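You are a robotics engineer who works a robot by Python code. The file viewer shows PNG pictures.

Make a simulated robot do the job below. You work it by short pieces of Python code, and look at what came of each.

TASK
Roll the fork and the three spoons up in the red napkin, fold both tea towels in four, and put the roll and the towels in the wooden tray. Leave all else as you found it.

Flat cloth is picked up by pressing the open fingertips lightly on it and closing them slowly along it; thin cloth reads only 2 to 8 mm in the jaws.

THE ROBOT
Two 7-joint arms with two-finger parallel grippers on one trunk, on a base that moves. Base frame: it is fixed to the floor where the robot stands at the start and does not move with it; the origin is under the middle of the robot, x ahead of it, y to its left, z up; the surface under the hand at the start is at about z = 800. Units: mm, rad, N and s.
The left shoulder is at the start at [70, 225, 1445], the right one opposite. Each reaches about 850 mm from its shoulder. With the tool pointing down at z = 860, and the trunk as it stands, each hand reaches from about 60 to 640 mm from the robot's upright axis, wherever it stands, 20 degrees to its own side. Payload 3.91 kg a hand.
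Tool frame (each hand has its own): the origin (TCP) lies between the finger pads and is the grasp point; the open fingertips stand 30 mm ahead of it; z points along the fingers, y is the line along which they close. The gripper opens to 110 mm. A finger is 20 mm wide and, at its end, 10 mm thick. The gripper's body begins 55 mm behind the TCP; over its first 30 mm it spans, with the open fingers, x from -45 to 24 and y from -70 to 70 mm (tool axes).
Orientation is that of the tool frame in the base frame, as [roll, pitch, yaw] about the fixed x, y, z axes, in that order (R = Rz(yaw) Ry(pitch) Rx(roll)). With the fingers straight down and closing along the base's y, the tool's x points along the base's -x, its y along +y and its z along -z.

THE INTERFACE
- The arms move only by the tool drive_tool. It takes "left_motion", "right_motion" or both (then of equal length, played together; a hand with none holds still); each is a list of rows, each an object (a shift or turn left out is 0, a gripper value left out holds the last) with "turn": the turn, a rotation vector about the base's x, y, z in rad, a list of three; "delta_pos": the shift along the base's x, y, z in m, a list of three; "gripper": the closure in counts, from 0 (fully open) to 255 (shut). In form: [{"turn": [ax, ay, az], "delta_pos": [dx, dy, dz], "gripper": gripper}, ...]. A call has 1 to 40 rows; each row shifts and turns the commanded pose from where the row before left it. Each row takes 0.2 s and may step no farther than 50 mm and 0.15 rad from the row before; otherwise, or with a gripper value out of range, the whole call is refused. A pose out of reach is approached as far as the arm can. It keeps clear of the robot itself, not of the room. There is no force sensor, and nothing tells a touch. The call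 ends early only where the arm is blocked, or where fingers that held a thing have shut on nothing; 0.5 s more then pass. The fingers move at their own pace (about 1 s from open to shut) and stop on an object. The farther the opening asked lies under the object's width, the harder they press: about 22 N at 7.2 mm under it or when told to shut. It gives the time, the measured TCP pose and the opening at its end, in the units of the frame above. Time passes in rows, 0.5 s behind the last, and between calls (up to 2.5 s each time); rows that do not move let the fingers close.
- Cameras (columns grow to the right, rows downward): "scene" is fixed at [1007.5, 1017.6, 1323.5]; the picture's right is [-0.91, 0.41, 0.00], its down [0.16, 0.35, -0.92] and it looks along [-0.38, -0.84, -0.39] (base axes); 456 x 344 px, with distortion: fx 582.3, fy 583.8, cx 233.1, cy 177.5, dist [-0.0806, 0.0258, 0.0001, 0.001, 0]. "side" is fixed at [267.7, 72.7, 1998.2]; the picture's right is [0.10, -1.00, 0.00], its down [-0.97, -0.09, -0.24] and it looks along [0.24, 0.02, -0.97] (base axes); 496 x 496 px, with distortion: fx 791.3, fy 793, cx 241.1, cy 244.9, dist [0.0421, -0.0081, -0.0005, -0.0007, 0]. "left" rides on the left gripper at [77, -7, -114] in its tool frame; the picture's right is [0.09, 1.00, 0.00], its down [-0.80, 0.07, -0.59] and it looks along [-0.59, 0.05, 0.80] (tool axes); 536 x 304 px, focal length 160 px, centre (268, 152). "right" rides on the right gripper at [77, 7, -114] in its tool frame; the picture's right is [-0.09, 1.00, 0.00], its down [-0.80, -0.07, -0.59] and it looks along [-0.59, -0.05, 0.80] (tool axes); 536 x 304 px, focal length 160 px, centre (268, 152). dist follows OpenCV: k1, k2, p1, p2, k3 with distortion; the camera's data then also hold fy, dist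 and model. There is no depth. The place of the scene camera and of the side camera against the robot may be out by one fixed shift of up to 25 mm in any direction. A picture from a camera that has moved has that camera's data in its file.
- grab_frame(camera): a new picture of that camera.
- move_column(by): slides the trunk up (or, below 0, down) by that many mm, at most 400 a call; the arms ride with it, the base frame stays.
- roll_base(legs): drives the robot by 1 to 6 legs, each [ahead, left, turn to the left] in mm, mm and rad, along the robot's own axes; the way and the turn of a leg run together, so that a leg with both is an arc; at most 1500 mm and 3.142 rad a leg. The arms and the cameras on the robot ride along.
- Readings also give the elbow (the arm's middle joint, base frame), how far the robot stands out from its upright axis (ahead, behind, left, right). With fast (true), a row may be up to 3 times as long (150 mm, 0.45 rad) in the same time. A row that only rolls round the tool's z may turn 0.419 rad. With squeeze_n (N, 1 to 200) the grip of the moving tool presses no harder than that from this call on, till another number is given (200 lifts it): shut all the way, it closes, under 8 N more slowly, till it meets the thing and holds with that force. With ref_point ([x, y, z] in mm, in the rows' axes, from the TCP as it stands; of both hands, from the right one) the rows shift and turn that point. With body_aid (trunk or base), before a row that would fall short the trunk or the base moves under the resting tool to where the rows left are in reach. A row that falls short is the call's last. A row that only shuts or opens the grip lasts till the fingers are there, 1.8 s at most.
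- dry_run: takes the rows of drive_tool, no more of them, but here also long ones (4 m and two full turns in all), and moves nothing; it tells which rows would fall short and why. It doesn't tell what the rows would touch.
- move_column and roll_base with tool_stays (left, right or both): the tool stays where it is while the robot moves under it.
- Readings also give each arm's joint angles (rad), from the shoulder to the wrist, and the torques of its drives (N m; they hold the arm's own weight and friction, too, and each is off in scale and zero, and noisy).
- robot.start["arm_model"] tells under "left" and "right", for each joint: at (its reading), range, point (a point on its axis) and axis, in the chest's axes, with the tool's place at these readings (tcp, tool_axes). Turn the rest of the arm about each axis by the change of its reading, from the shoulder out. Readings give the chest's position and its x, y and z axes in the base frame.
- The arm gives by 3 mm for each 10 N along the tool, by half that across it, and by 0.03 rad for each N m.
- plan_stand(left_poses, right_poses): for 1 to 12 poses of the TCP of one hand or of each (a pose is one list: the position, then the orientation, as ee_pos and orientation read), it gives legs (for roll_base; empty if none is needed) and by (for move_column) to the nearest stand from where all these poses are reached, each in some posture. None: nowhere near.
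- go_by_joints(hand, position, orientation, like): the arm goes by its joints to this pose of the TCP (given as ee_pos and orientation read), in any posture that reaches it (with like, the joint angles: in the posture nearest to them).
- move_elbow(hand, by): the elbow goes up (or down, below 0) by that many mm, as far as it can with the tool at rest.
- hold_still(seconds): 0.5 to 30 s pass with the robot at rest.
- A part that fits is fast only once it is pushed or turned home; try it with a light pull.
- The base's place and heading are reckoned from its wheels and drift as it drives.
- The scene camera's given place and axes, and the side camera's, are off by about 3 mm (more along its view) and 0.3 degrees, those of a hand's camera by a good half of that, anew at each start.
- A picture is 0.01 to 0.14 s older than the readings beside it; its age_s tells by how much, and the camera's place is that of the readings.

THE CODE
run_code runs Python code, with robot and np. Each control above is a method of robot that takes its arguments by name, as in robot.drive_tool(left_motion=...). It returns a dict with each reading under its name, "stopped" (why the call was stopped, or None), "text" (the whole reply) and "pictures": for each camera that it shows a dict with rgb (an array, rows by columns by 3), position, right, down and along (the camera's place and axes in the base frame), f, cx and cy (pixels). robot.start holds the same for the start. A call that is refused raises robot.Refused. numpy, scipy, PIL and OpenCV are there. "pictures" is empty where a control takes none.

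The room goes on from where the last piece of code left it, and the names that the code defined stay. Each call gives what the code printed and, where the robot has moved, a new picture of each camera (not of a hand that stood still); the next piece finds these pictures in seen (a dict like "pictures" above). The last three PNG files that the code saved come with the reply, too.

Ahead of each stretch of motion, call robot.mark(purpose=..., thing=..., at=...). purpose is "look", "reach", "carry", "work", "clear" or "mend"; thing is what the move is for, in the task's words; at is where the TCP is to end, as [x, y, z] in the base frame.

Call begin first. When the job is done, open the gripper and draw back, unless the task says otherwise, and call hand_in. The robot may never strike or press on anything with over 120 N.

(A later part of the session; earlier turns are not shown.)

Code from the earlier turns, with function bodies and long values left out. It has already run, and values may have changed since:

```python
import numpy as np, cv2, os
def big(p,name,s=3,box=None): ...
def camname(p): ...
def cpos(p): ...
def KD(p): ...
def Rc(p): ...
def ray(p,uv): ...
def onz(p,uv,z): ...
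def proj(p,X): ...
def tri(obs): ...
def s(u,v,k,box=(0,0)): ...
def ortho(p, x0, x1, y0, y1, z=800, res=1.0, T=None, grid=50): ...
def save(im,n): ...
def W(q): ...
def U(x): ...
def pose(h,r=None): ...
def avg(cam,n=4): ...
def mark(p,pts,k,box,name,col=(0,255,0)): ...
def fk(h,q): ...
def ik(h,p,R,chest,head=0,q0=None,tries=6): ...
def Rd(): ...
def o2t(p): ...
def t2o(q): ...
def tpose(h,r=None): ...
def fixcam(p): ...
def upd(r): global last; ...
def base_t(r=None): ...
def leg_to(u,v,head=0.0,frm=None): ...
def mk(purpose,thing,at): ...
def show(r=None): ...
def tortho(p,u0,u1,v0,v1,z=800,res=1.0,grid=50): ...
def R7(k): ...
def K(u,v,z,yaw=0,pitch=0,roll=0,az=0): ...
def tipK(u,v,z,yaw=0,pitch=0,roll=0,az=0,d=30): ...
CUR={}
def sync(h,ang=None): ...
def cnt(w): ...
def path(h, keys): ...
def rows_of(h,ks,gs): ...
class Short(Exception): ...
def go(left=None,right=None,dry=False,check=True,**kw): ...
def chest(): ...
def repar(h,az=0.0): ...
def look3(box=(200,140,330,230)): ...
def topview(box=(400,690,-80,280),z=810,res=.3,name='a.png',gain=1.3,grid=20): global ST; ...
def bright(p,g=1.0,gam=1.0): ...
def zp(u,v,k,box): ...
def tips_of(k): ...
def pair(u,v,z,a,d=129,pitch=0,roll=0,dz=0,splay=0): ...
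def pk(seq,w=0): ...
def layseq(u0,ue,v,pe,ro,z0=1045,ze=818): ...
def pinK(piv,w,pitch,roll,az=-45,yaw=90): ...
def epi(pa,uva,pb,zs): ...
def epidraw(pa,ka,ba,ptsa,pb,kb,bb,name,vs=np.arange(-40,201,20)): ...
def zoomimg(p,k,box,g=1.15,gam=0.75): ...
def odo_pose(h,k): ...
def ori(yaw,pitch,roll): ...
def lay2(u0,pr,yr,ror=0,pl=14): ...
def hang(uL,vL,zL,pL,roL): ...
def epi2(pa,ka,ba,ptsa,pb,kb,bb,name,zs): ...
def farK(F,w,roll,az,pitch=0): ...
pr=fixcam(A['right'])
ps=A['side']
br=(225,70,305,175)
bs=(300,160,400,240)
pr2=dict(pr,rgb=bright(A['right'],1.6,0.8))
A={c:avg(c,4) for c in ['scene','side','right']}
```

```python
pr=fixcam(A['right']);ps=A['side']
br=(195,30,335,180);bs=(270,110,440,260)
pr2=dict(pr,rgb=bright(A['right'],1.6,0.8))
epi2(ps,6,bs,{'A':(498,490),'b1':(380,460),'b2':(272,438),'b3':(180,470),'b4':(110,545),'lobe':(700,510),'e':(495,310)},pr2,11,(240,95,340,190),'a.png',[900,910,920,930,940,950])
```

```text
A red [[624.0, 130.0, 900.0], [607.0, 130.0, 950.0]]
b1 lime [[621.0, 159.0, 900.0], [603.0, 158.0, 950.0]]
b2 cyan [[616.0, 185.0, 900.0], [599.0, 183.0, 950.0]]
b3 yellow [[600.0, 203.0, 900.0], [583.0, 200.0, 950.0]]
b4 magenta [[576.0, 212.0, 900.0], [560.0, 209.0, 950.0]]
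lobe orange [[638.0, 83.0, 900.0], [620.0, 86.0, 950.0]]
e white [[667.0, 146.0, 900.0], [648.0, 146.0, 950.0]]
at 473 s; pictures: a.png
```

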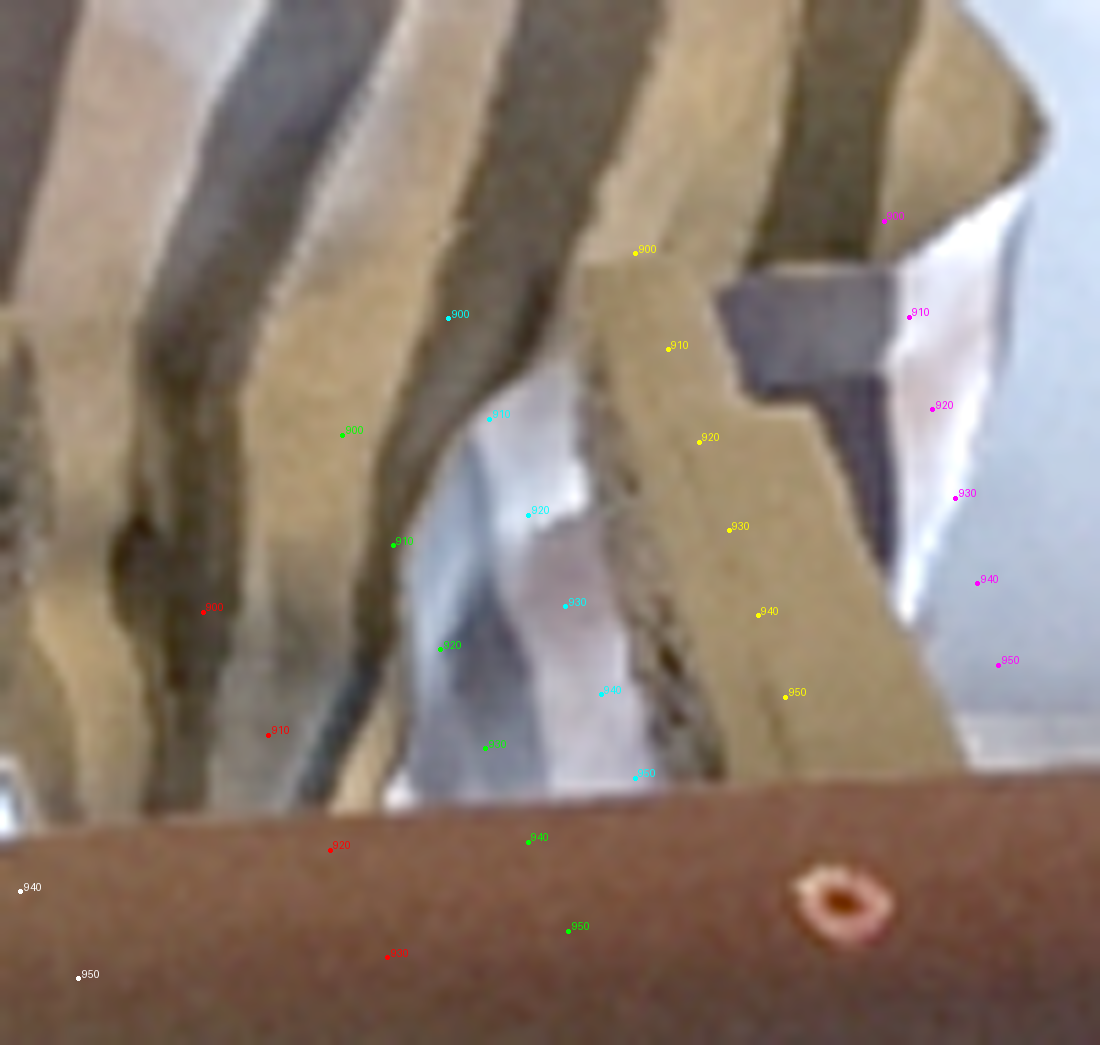

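```python
mk('reach','grey tea towel, second corner',farK((638,152,938),50,86,-10)[:3])
go(right=[(3,farK((647,160,914),50,85,-11)),(4,farK((638,152,938),50,86,-10))])
A={c:avg(c,4) for c in ['scene','side','right']}
big(bright(A['right'],1.5,0.8),'a.png',8,box=(210,60,335,180))
big(bright(A['side'],1.2,0.9),'b.png',6,box=(270,110,440,260))
```

```text
right at [607.5 129.  941.2] err [-0.7  2.2  1.1] rot [-0.2  0.1 -0.3] w 49.6 q [ 0.52  0.22 -1.05  0.72 -0.61  0.82  0.1 ] tq [13.36, -1.61, 4.43, 7.68, 0.36, 1.1, -0.16]
at 476 s; pictures: scene, right, side, a.png, b.png
```

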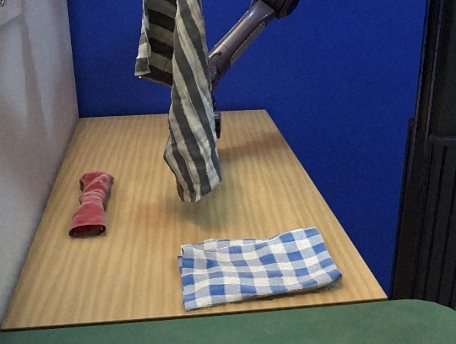

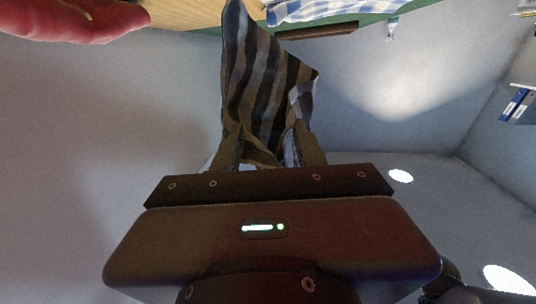

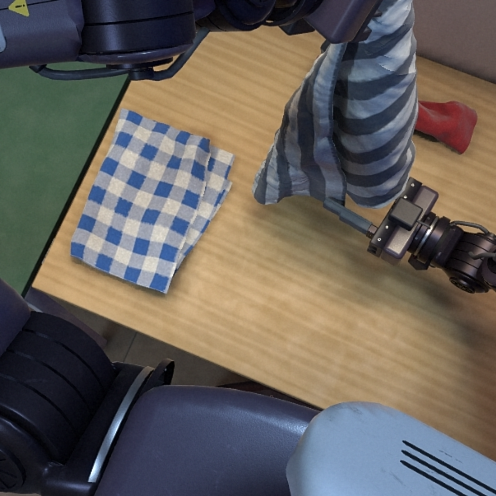

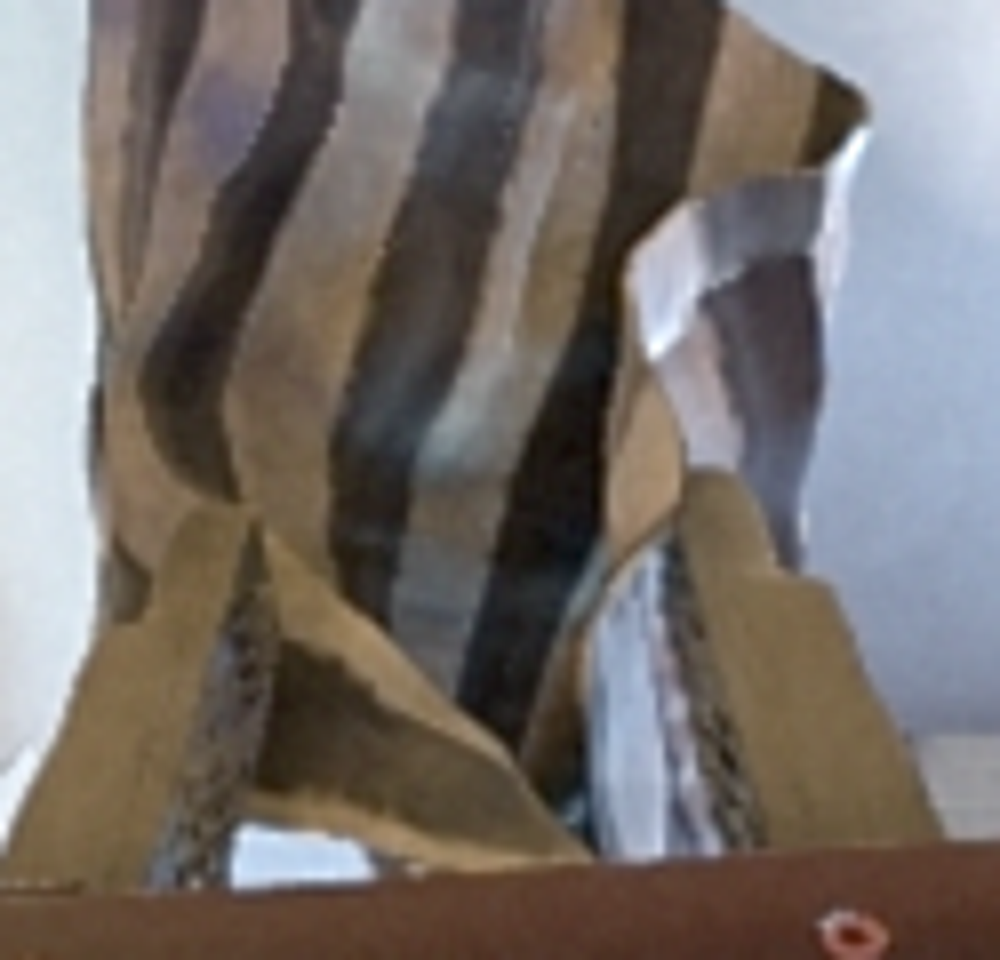

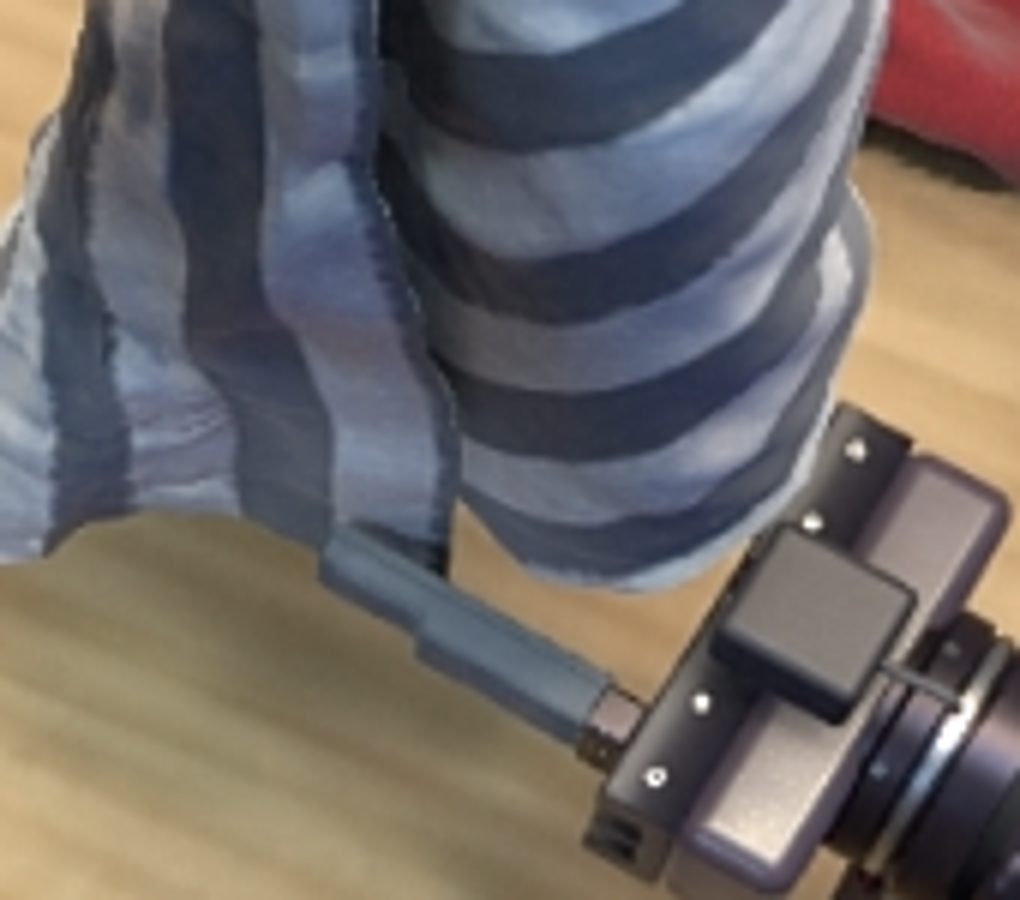

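```python
k=CUR['right'].copy();y=R7(k)[:,1];y=y*np.sign(y[0])
k2=k.copy();k2[:3]-=y*21;k2[1]-=2
go(right=[(7,k2,(3,)),(2,None,0)])
A={c:avg(c,4) for c in ['scene','side','right']}
big(bright(A['right'],1.5,0.8),'a.png',8,box=(210,60,335,180))
big(bright(A['side'],1.2,0.9),'b.png',6,box=(270,110,440,260))
```

```text
right at [587.9 131.  940.7] err [0.4 2.5 0.6] rot [-0.3 -0.2 -0.3] w 3.3 q [ 0.45  0.26 -1.01  0.83 -0.6   0.77  0.08] tq [11.88, -0.98, 4.67, 8.35, 0.23, 1.03, -0.09]
at 483 s; pictures: scene, right, side, a.png, b.png
```

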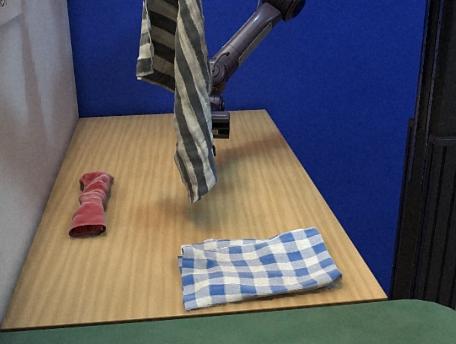

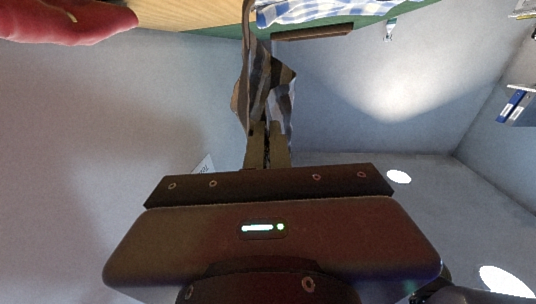

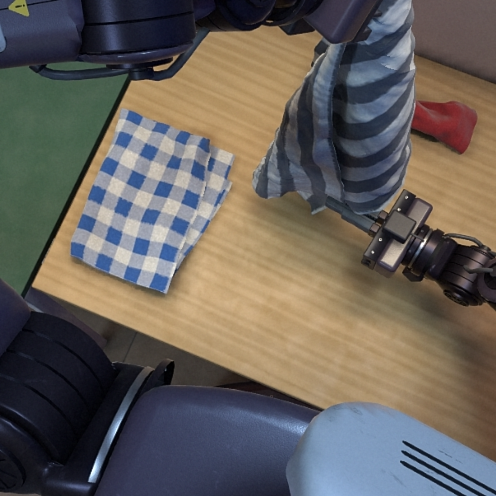

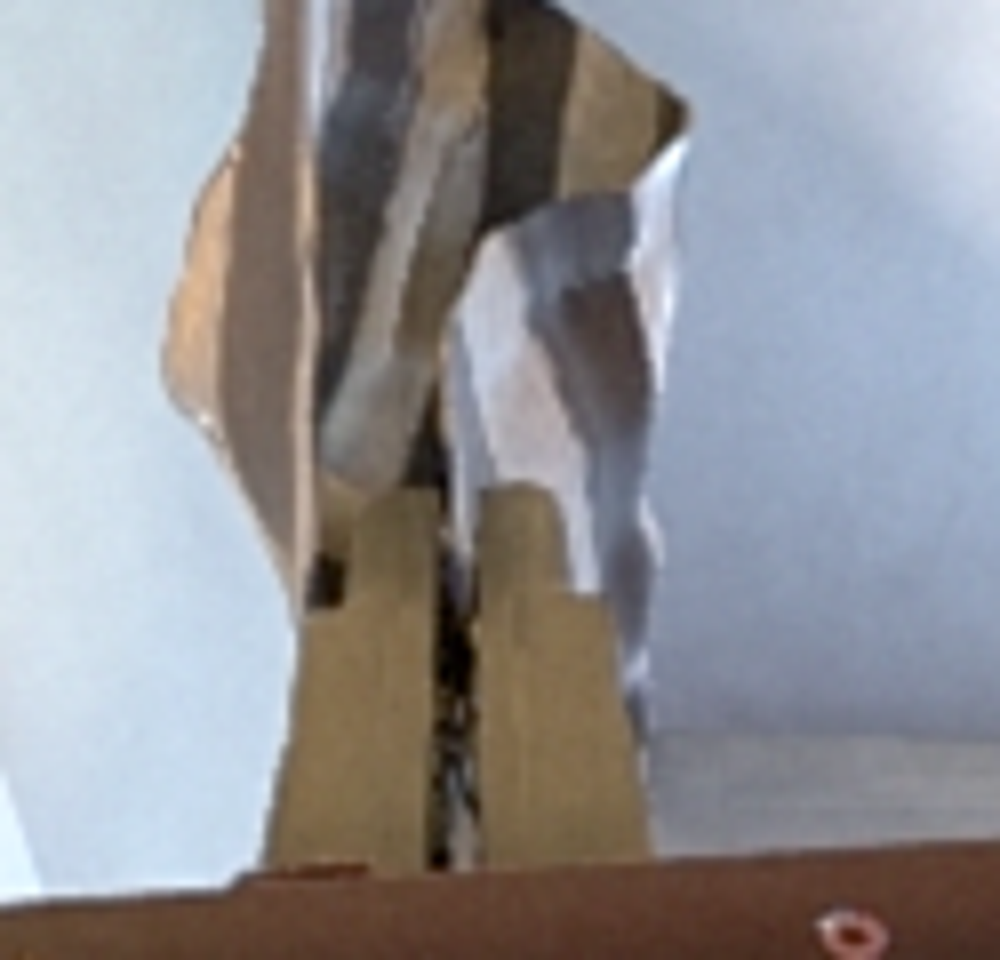

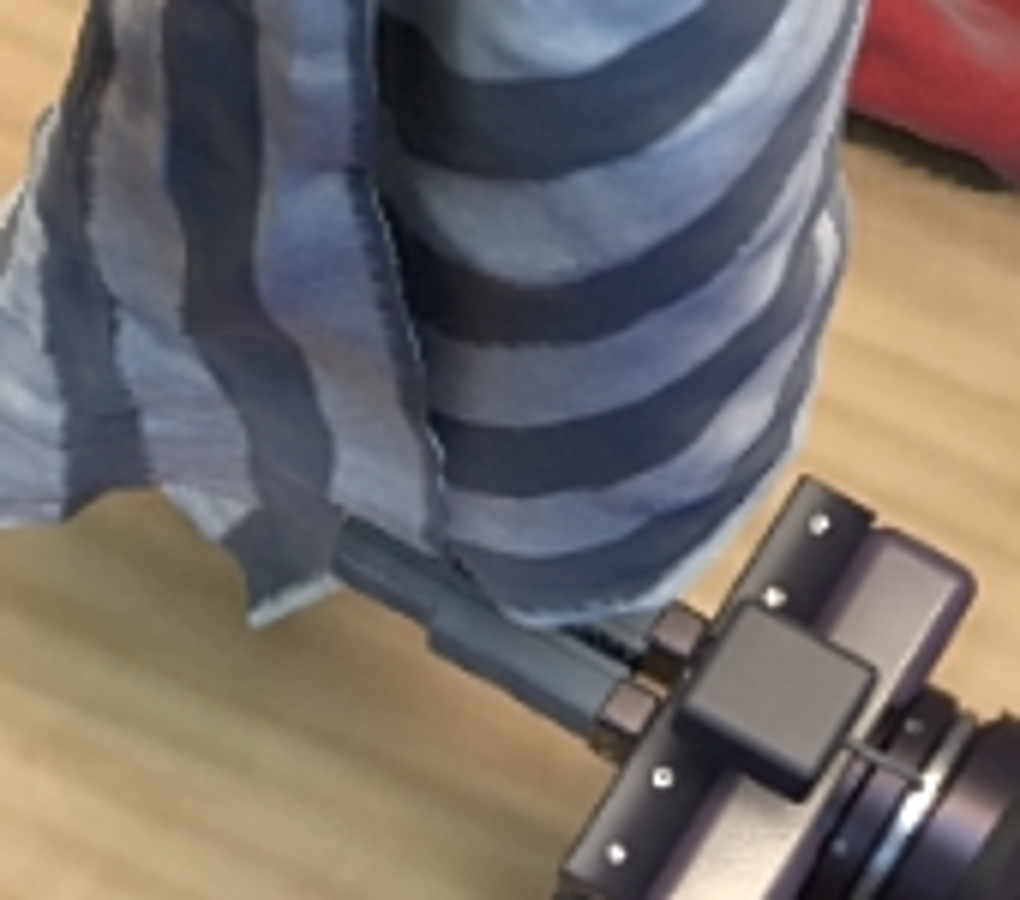

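```python
A={c:avg(c,10) for c in ['scene','side','right']}
big(bright(A['right'],2.2,0.8),'a.png',14,box=(235,100,300,175))
big(bright(A['side'],1.3,0.9),'b.png',11,box=(295,165,385,240))
big(bright(A['scene'],1.3,0.9),'c.png',9,box=(160,100,250,215))
```

```text
at 483 s; pictures: a.png, b.png, c.png
```

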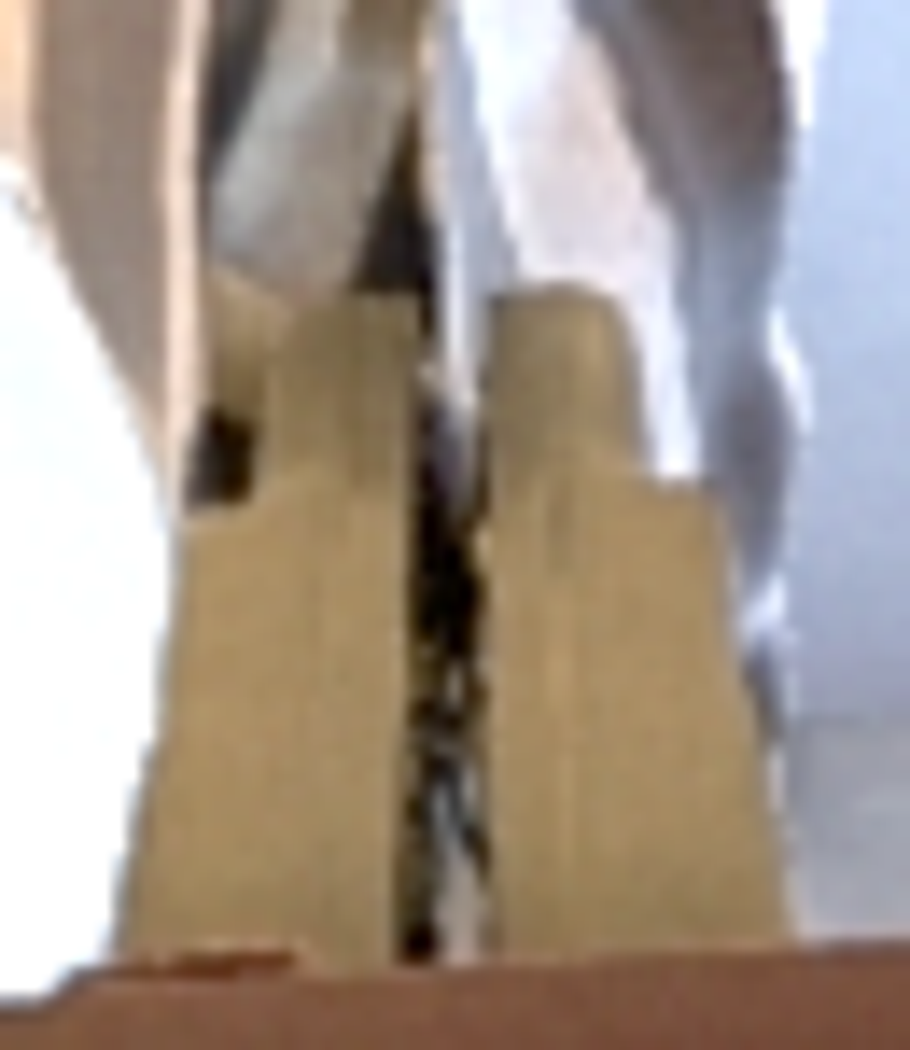

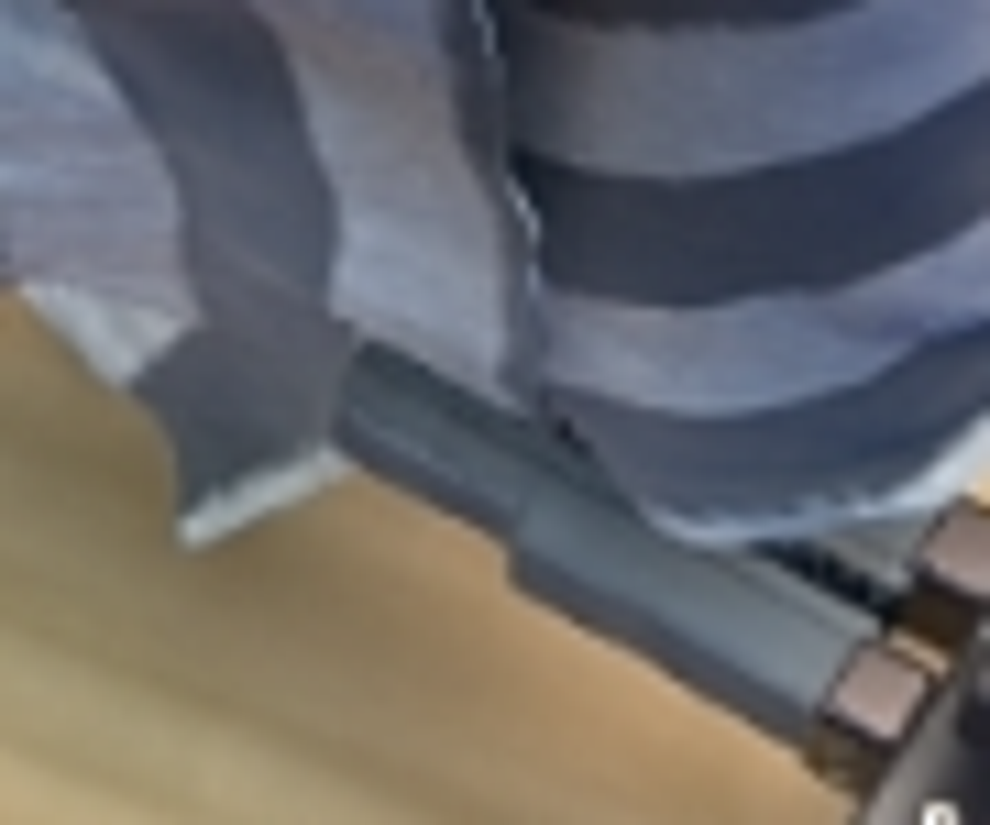

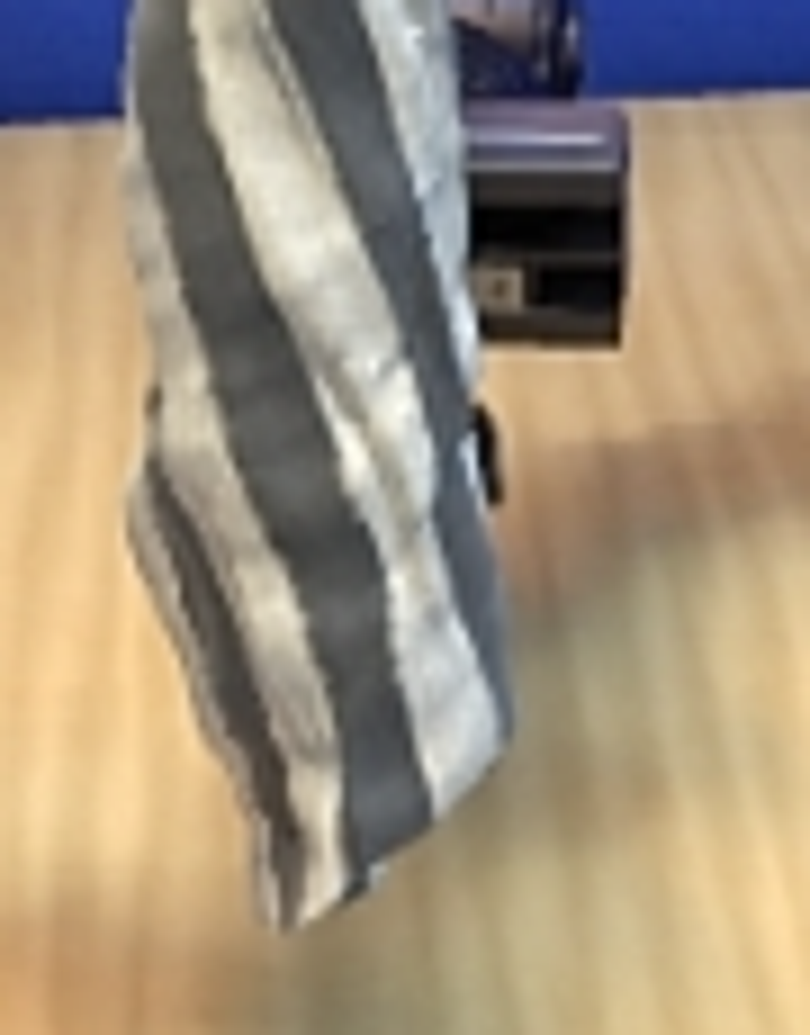

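```python
mk('mend','grey tea towel, second corner',farK((613,158,904),30,86,-10)[:3])
go(right=[(3,farK((608,159,934),30,86,-10),30),(6,farK((613,158,904),30,86,-10))])
A={c:avg(c,4) for c in ['scene','side','right']}
big(bright(A['right'],1.5,0.8),'a.png',8,box=(210,60,335,180))
big(bright(A['side'],1.2,0.9),'b.png',6,box=(270,110,440,260))
```

```text
right at [593.1 133.6 906.3] err [0.1 2.5 0.2] rot [-0.3 -0.1 -0.3] w 30.3 q [ 0.55  0.11 -1.15  0.49 -0.55  0.96  0.08] tq [12.98, -2.14, 3.63, 7.21, 0.19, 0.96, -0.05]
at 487 s; pictures: scene, right, side, a.png, b.png
```

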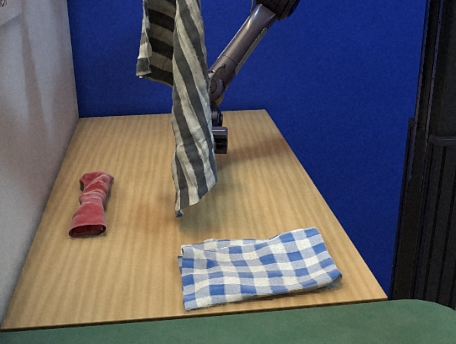

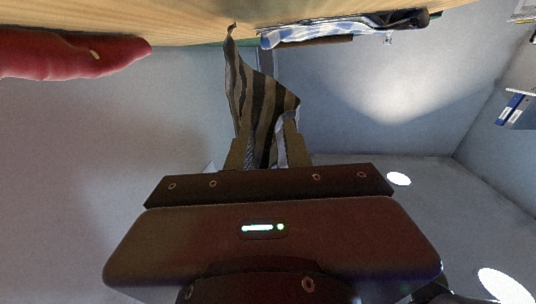

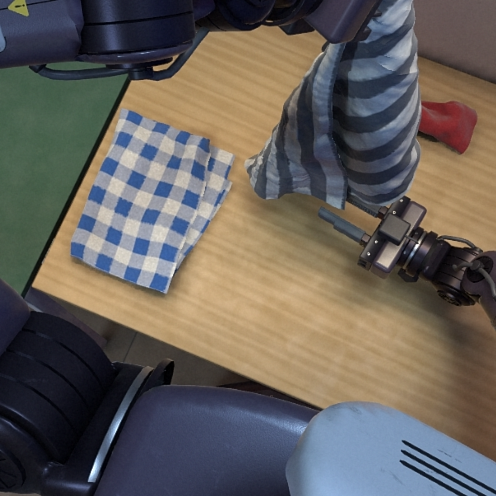

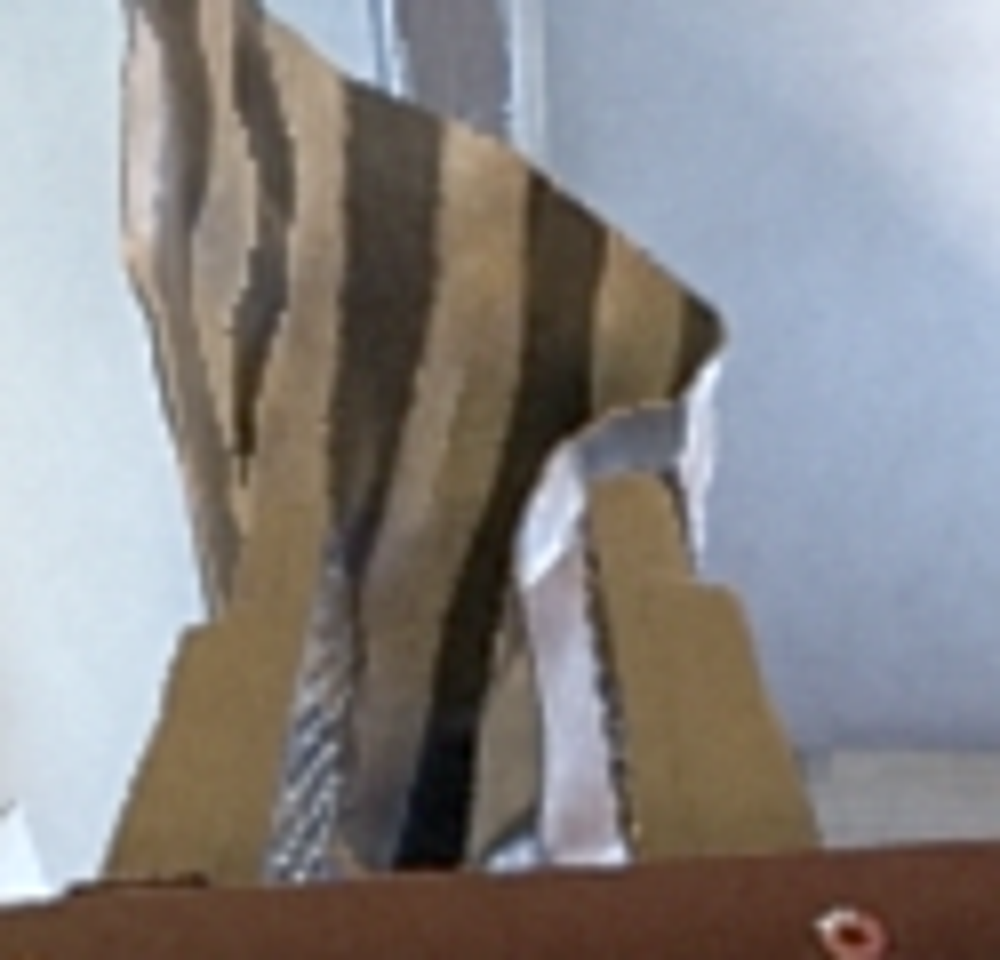

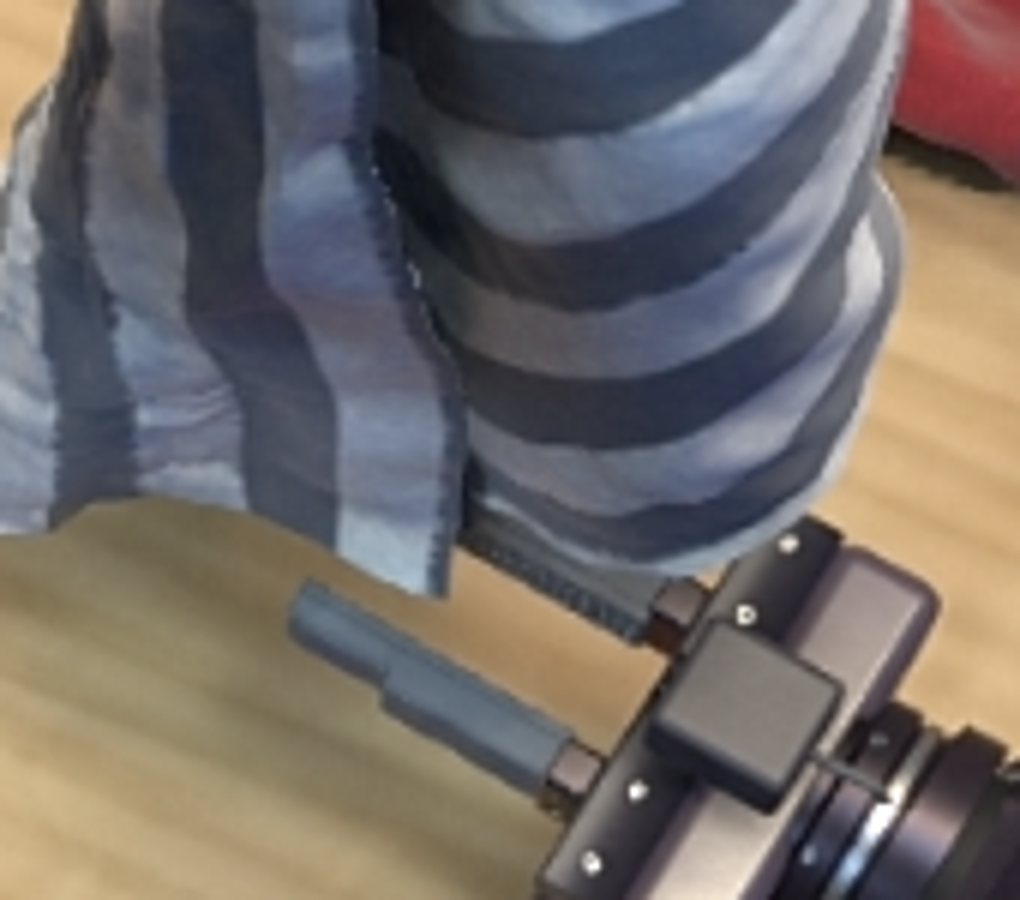

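```python
mk('reach','grey tea towel, second corner',farK((604,155,932),30,86,-10)[:3])
go(right=[(3,farK((605,157,910),30,86,-10)),(4,farK((604,155,932),30,86,-10))])
A={c:avg(c,4) for c in ['scene','side','right']}
big(bright(A['right'],1.5,0.8),'a.png',8,box=(210,60,335,180))
big(bright(A['side'],1.2,0.9),'b.png',6,box=(270,110,440,260))
```

```text
right at [584.  130.3 935.2] err [-0.   2.1  1.1] rot [-0.3 -0.1 -0.4] w 30.3 q [ 0.45  0.25 -1.02  0.81 -0.61  0.78  0.07] tq [11.76, -1.19, 4.67, 7.9, 0.17, 1.13, -0.16]
at 490 s; pictures: scene, right, side, a.png, b.png
```

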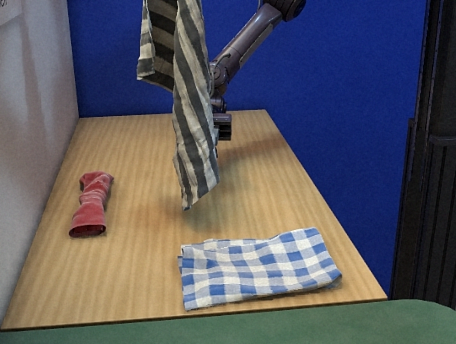

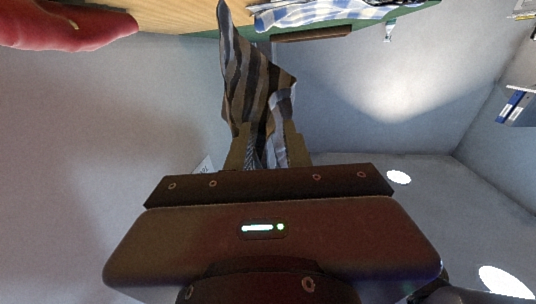

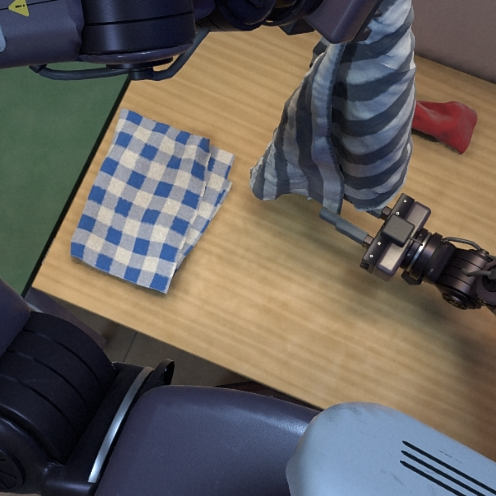

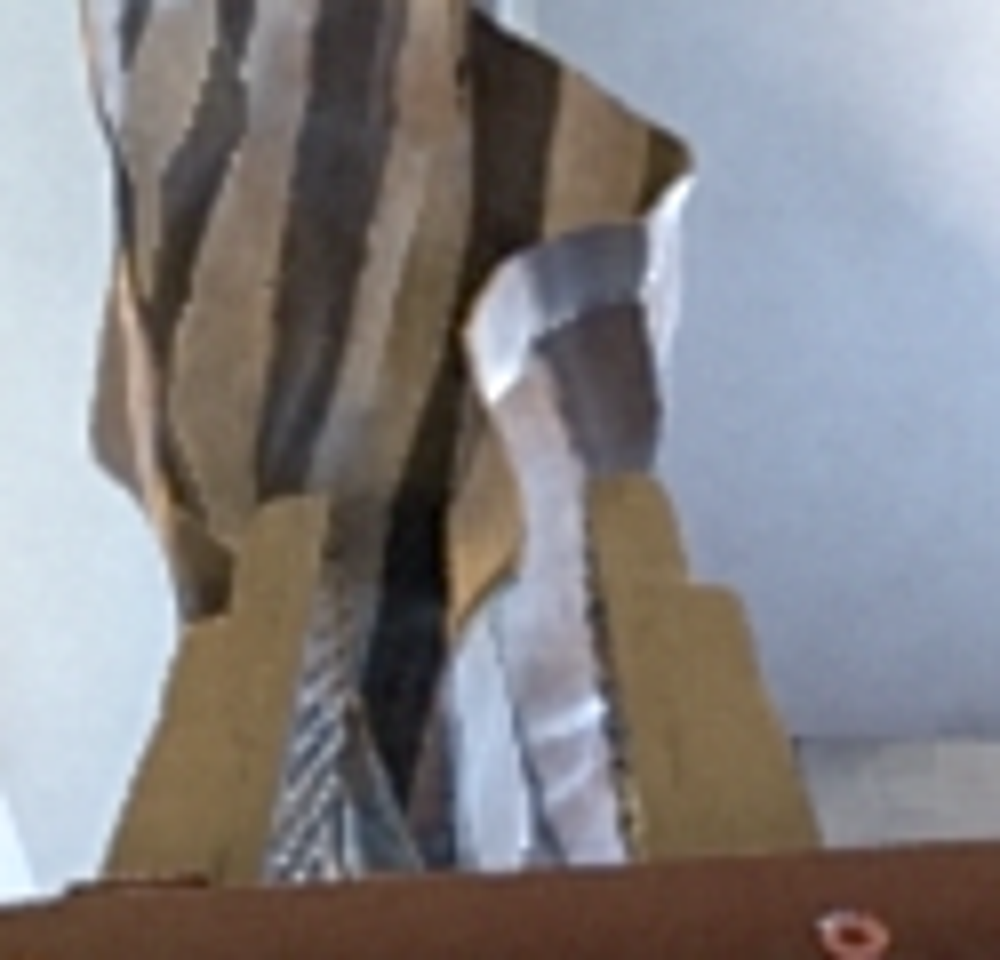

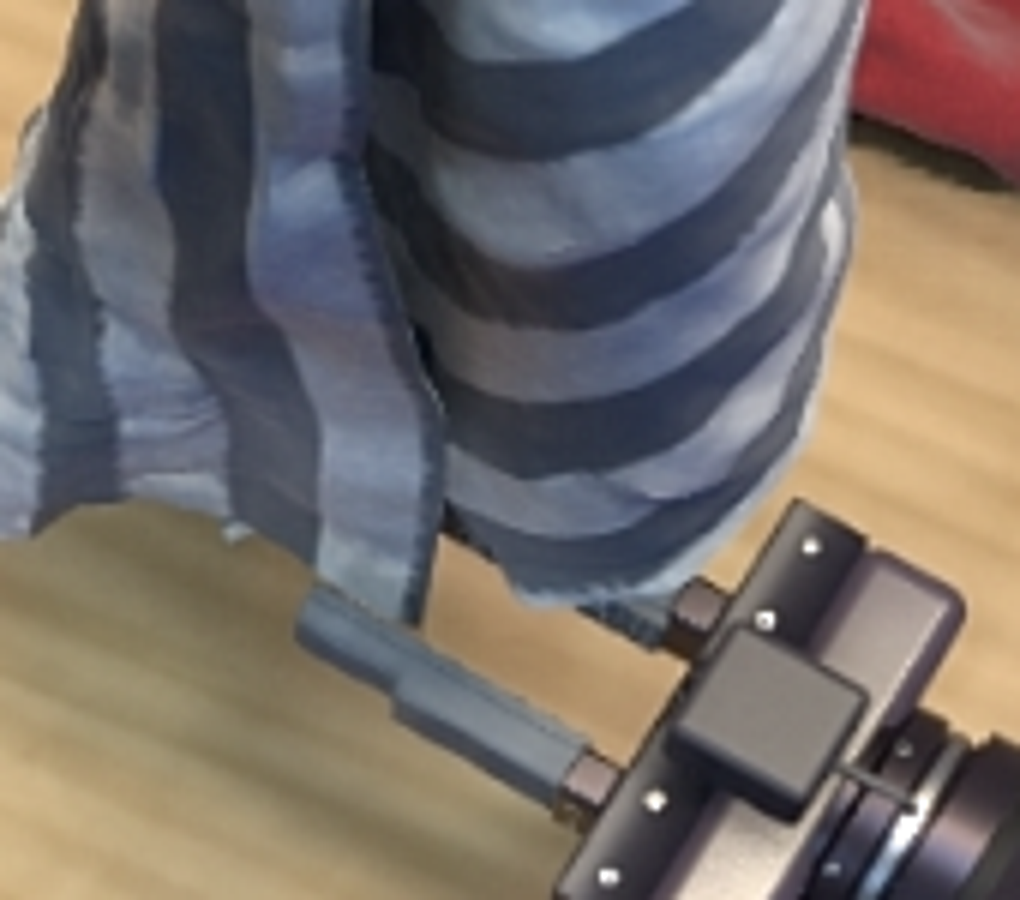

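```python
k=CUR['right'].copy();y=R7(k)[:,1];y=y*np.sign(y[0])
k2=k.copy();k2[:3]-=y*5;k2[1]+=1;k2[2]-=1
go(right=[(4,k2,(3,)),(2,None,0)])
A={c:avg(c,4) for c in ['scene','side','right']}
big(bright(A['right'],1.5,0.8),'a.png',8,box=(210,60,335,180))
big(bright(A['side'],1.2,0.9),'b.png',6,box=(270,110,440,260))
```

```text
right at [579. 132. 934.] err [-0.1  2.   0.9] rot [-0.2  0.2 -0.3] w 1.9 q [ 0.44  0.26 -1.01  0.82 -0.6   0.77  0.07] tq [11.79, -1.18, 4.43, 8.08, 0.19, 1.01, -0.11]
at 493 s; pictures: scene, right, side, a.png, b.png
```

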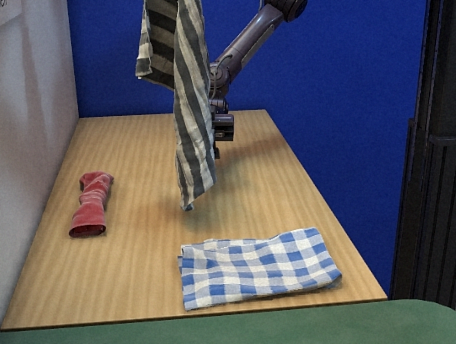

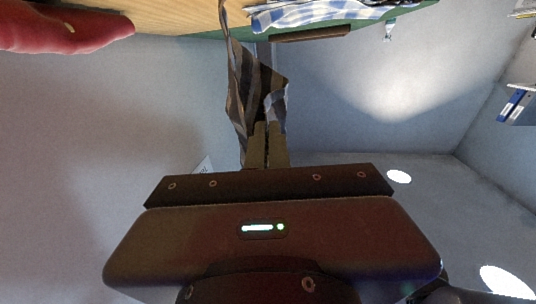

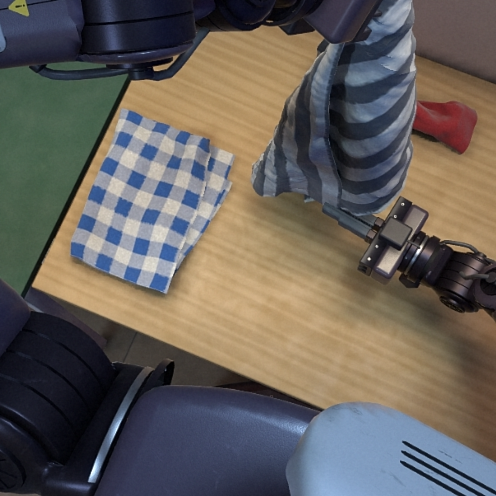

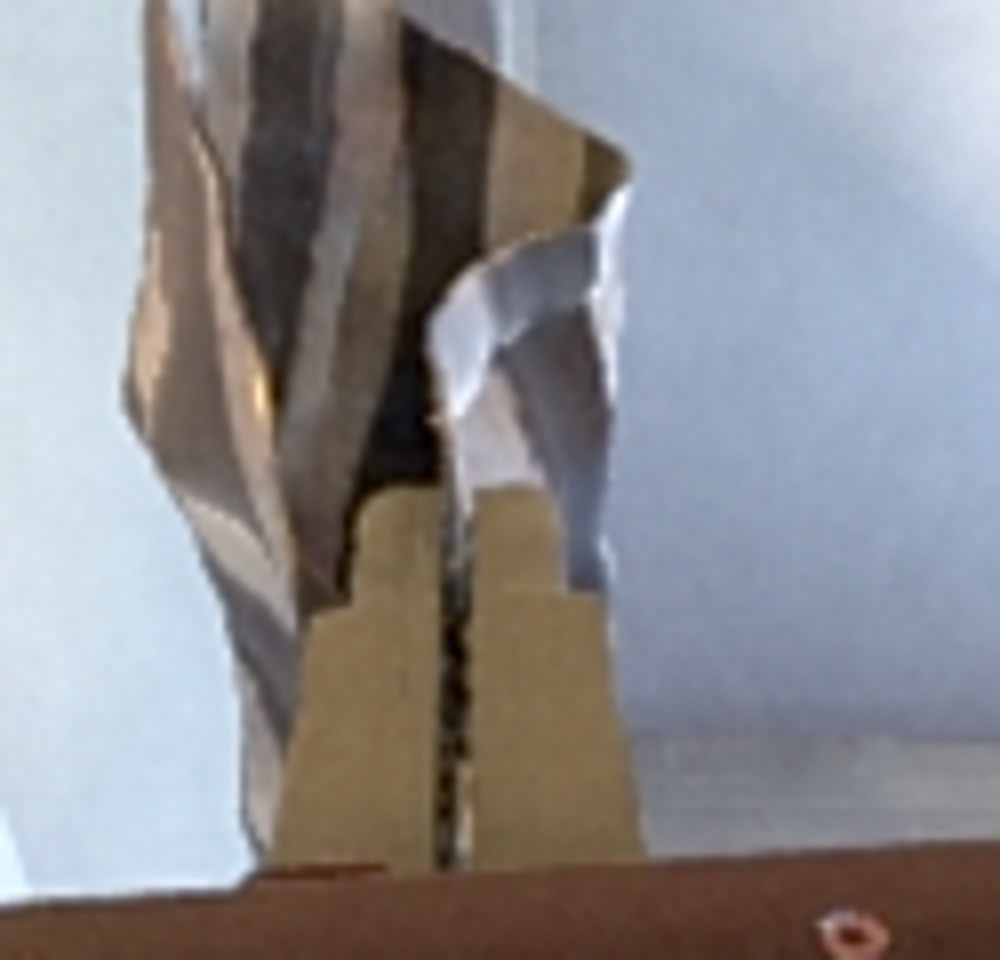

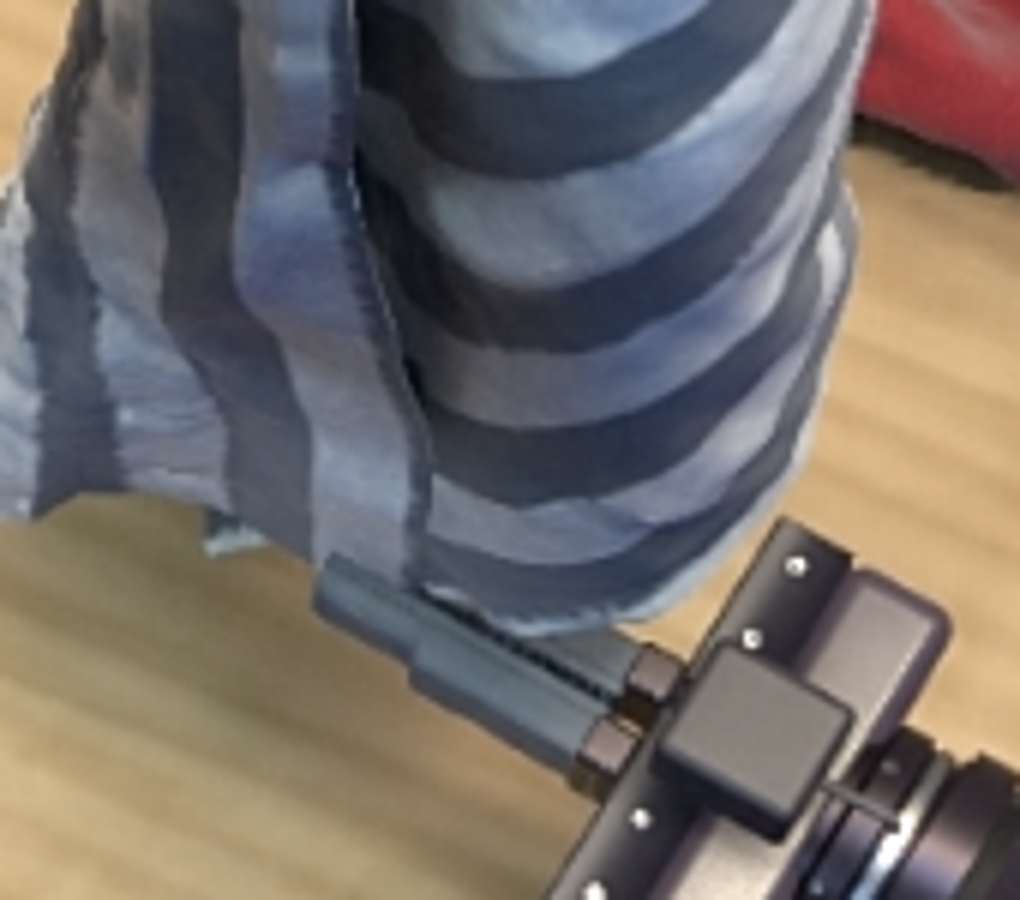

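```python
Lk=[(6,tipK(640,190,1412,-90,12,48,-100)),(6,tipK(630,215,1395,-90,15,40,-75)),(6,tipK(605,250,1335,-90,18,28,-40)),(6,tipK(560,272,1225,-90,20,16,-10)),(6,tipK(520,277,1160,-90,20,10,0))]
Rk=[(6,tipK(550,100,960,90,0,76,-8)),(6,tipK(540,-30,1020,90,8,50,-4)),(6,tipK(540,-140,1110,90,14,22,0)),(6,tipK(535,-188,1155,90,18,0,0)),(6,tipK(520,-195,1160,90,20,-8,0))]
a=path('left',Lk)[0];b=path('right',Rk)[0]
print([round(np.linalg.norm(tips_of(x)-tips_of(y))) for x,y in zip(a,b)])
go(Lk,Rk,dry=True)
```

```text
[486, 484, 480, 477, 473, 470, 466, 462, 460, 458, 457, 457, 455, 454, 452, 452, 453, 455, 456, 457, 459, 462, 464, 466, 467, 468, 469, 471, 472, 472]
30 every row is in reach
at 493 s; pictures: scene, side
```

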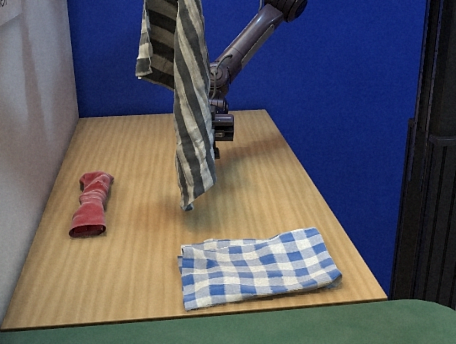

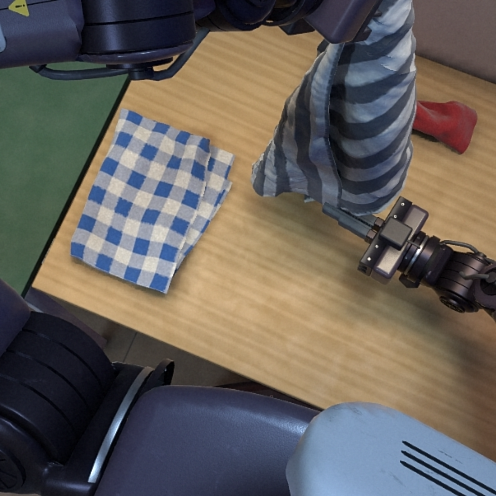

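```python
mk('work','grey tea towel',Rk[-1][1][:3])
go(Lk,Rk)
upd(robot.hold_still(seconds=2))
A={c:avg(c,3) for c in ['scene','side','left','right']}
big(A['scene'],'a.png',2); big(A['side'],'b.png',2)
big(np.vstack([bright(A['left'],1.2,.85),bright(A['right'],1.2,.85)]),'c.png',2)
```

```text
left at [ 509.5  272.2 1187.9] err [-0.2  0.1  0.1] rot [0.1 0.2 0. ] w 1.9 q [ 2.2   0.7  -2.26  2.43 -1.23 -0.22  1.57] tq [10.6, -1.36, 5.13, -1.84, -0.31, -0.4, -0.07]
right at [ 509.9 -189.4 1188.7] err [0.2 1.7 0.8] rot [-0.  -0.3 -0.3] w 1.9 q [ 1.84  1.18 -1.88  2.44 -1.47 -0.36  1.23] tq [8.76, -2.18, 7.58, -0.25, -0.08, -0.37, -0.11]
at 502 s; pictures: scene, right, left, side, a.png, b.png, c.png
```

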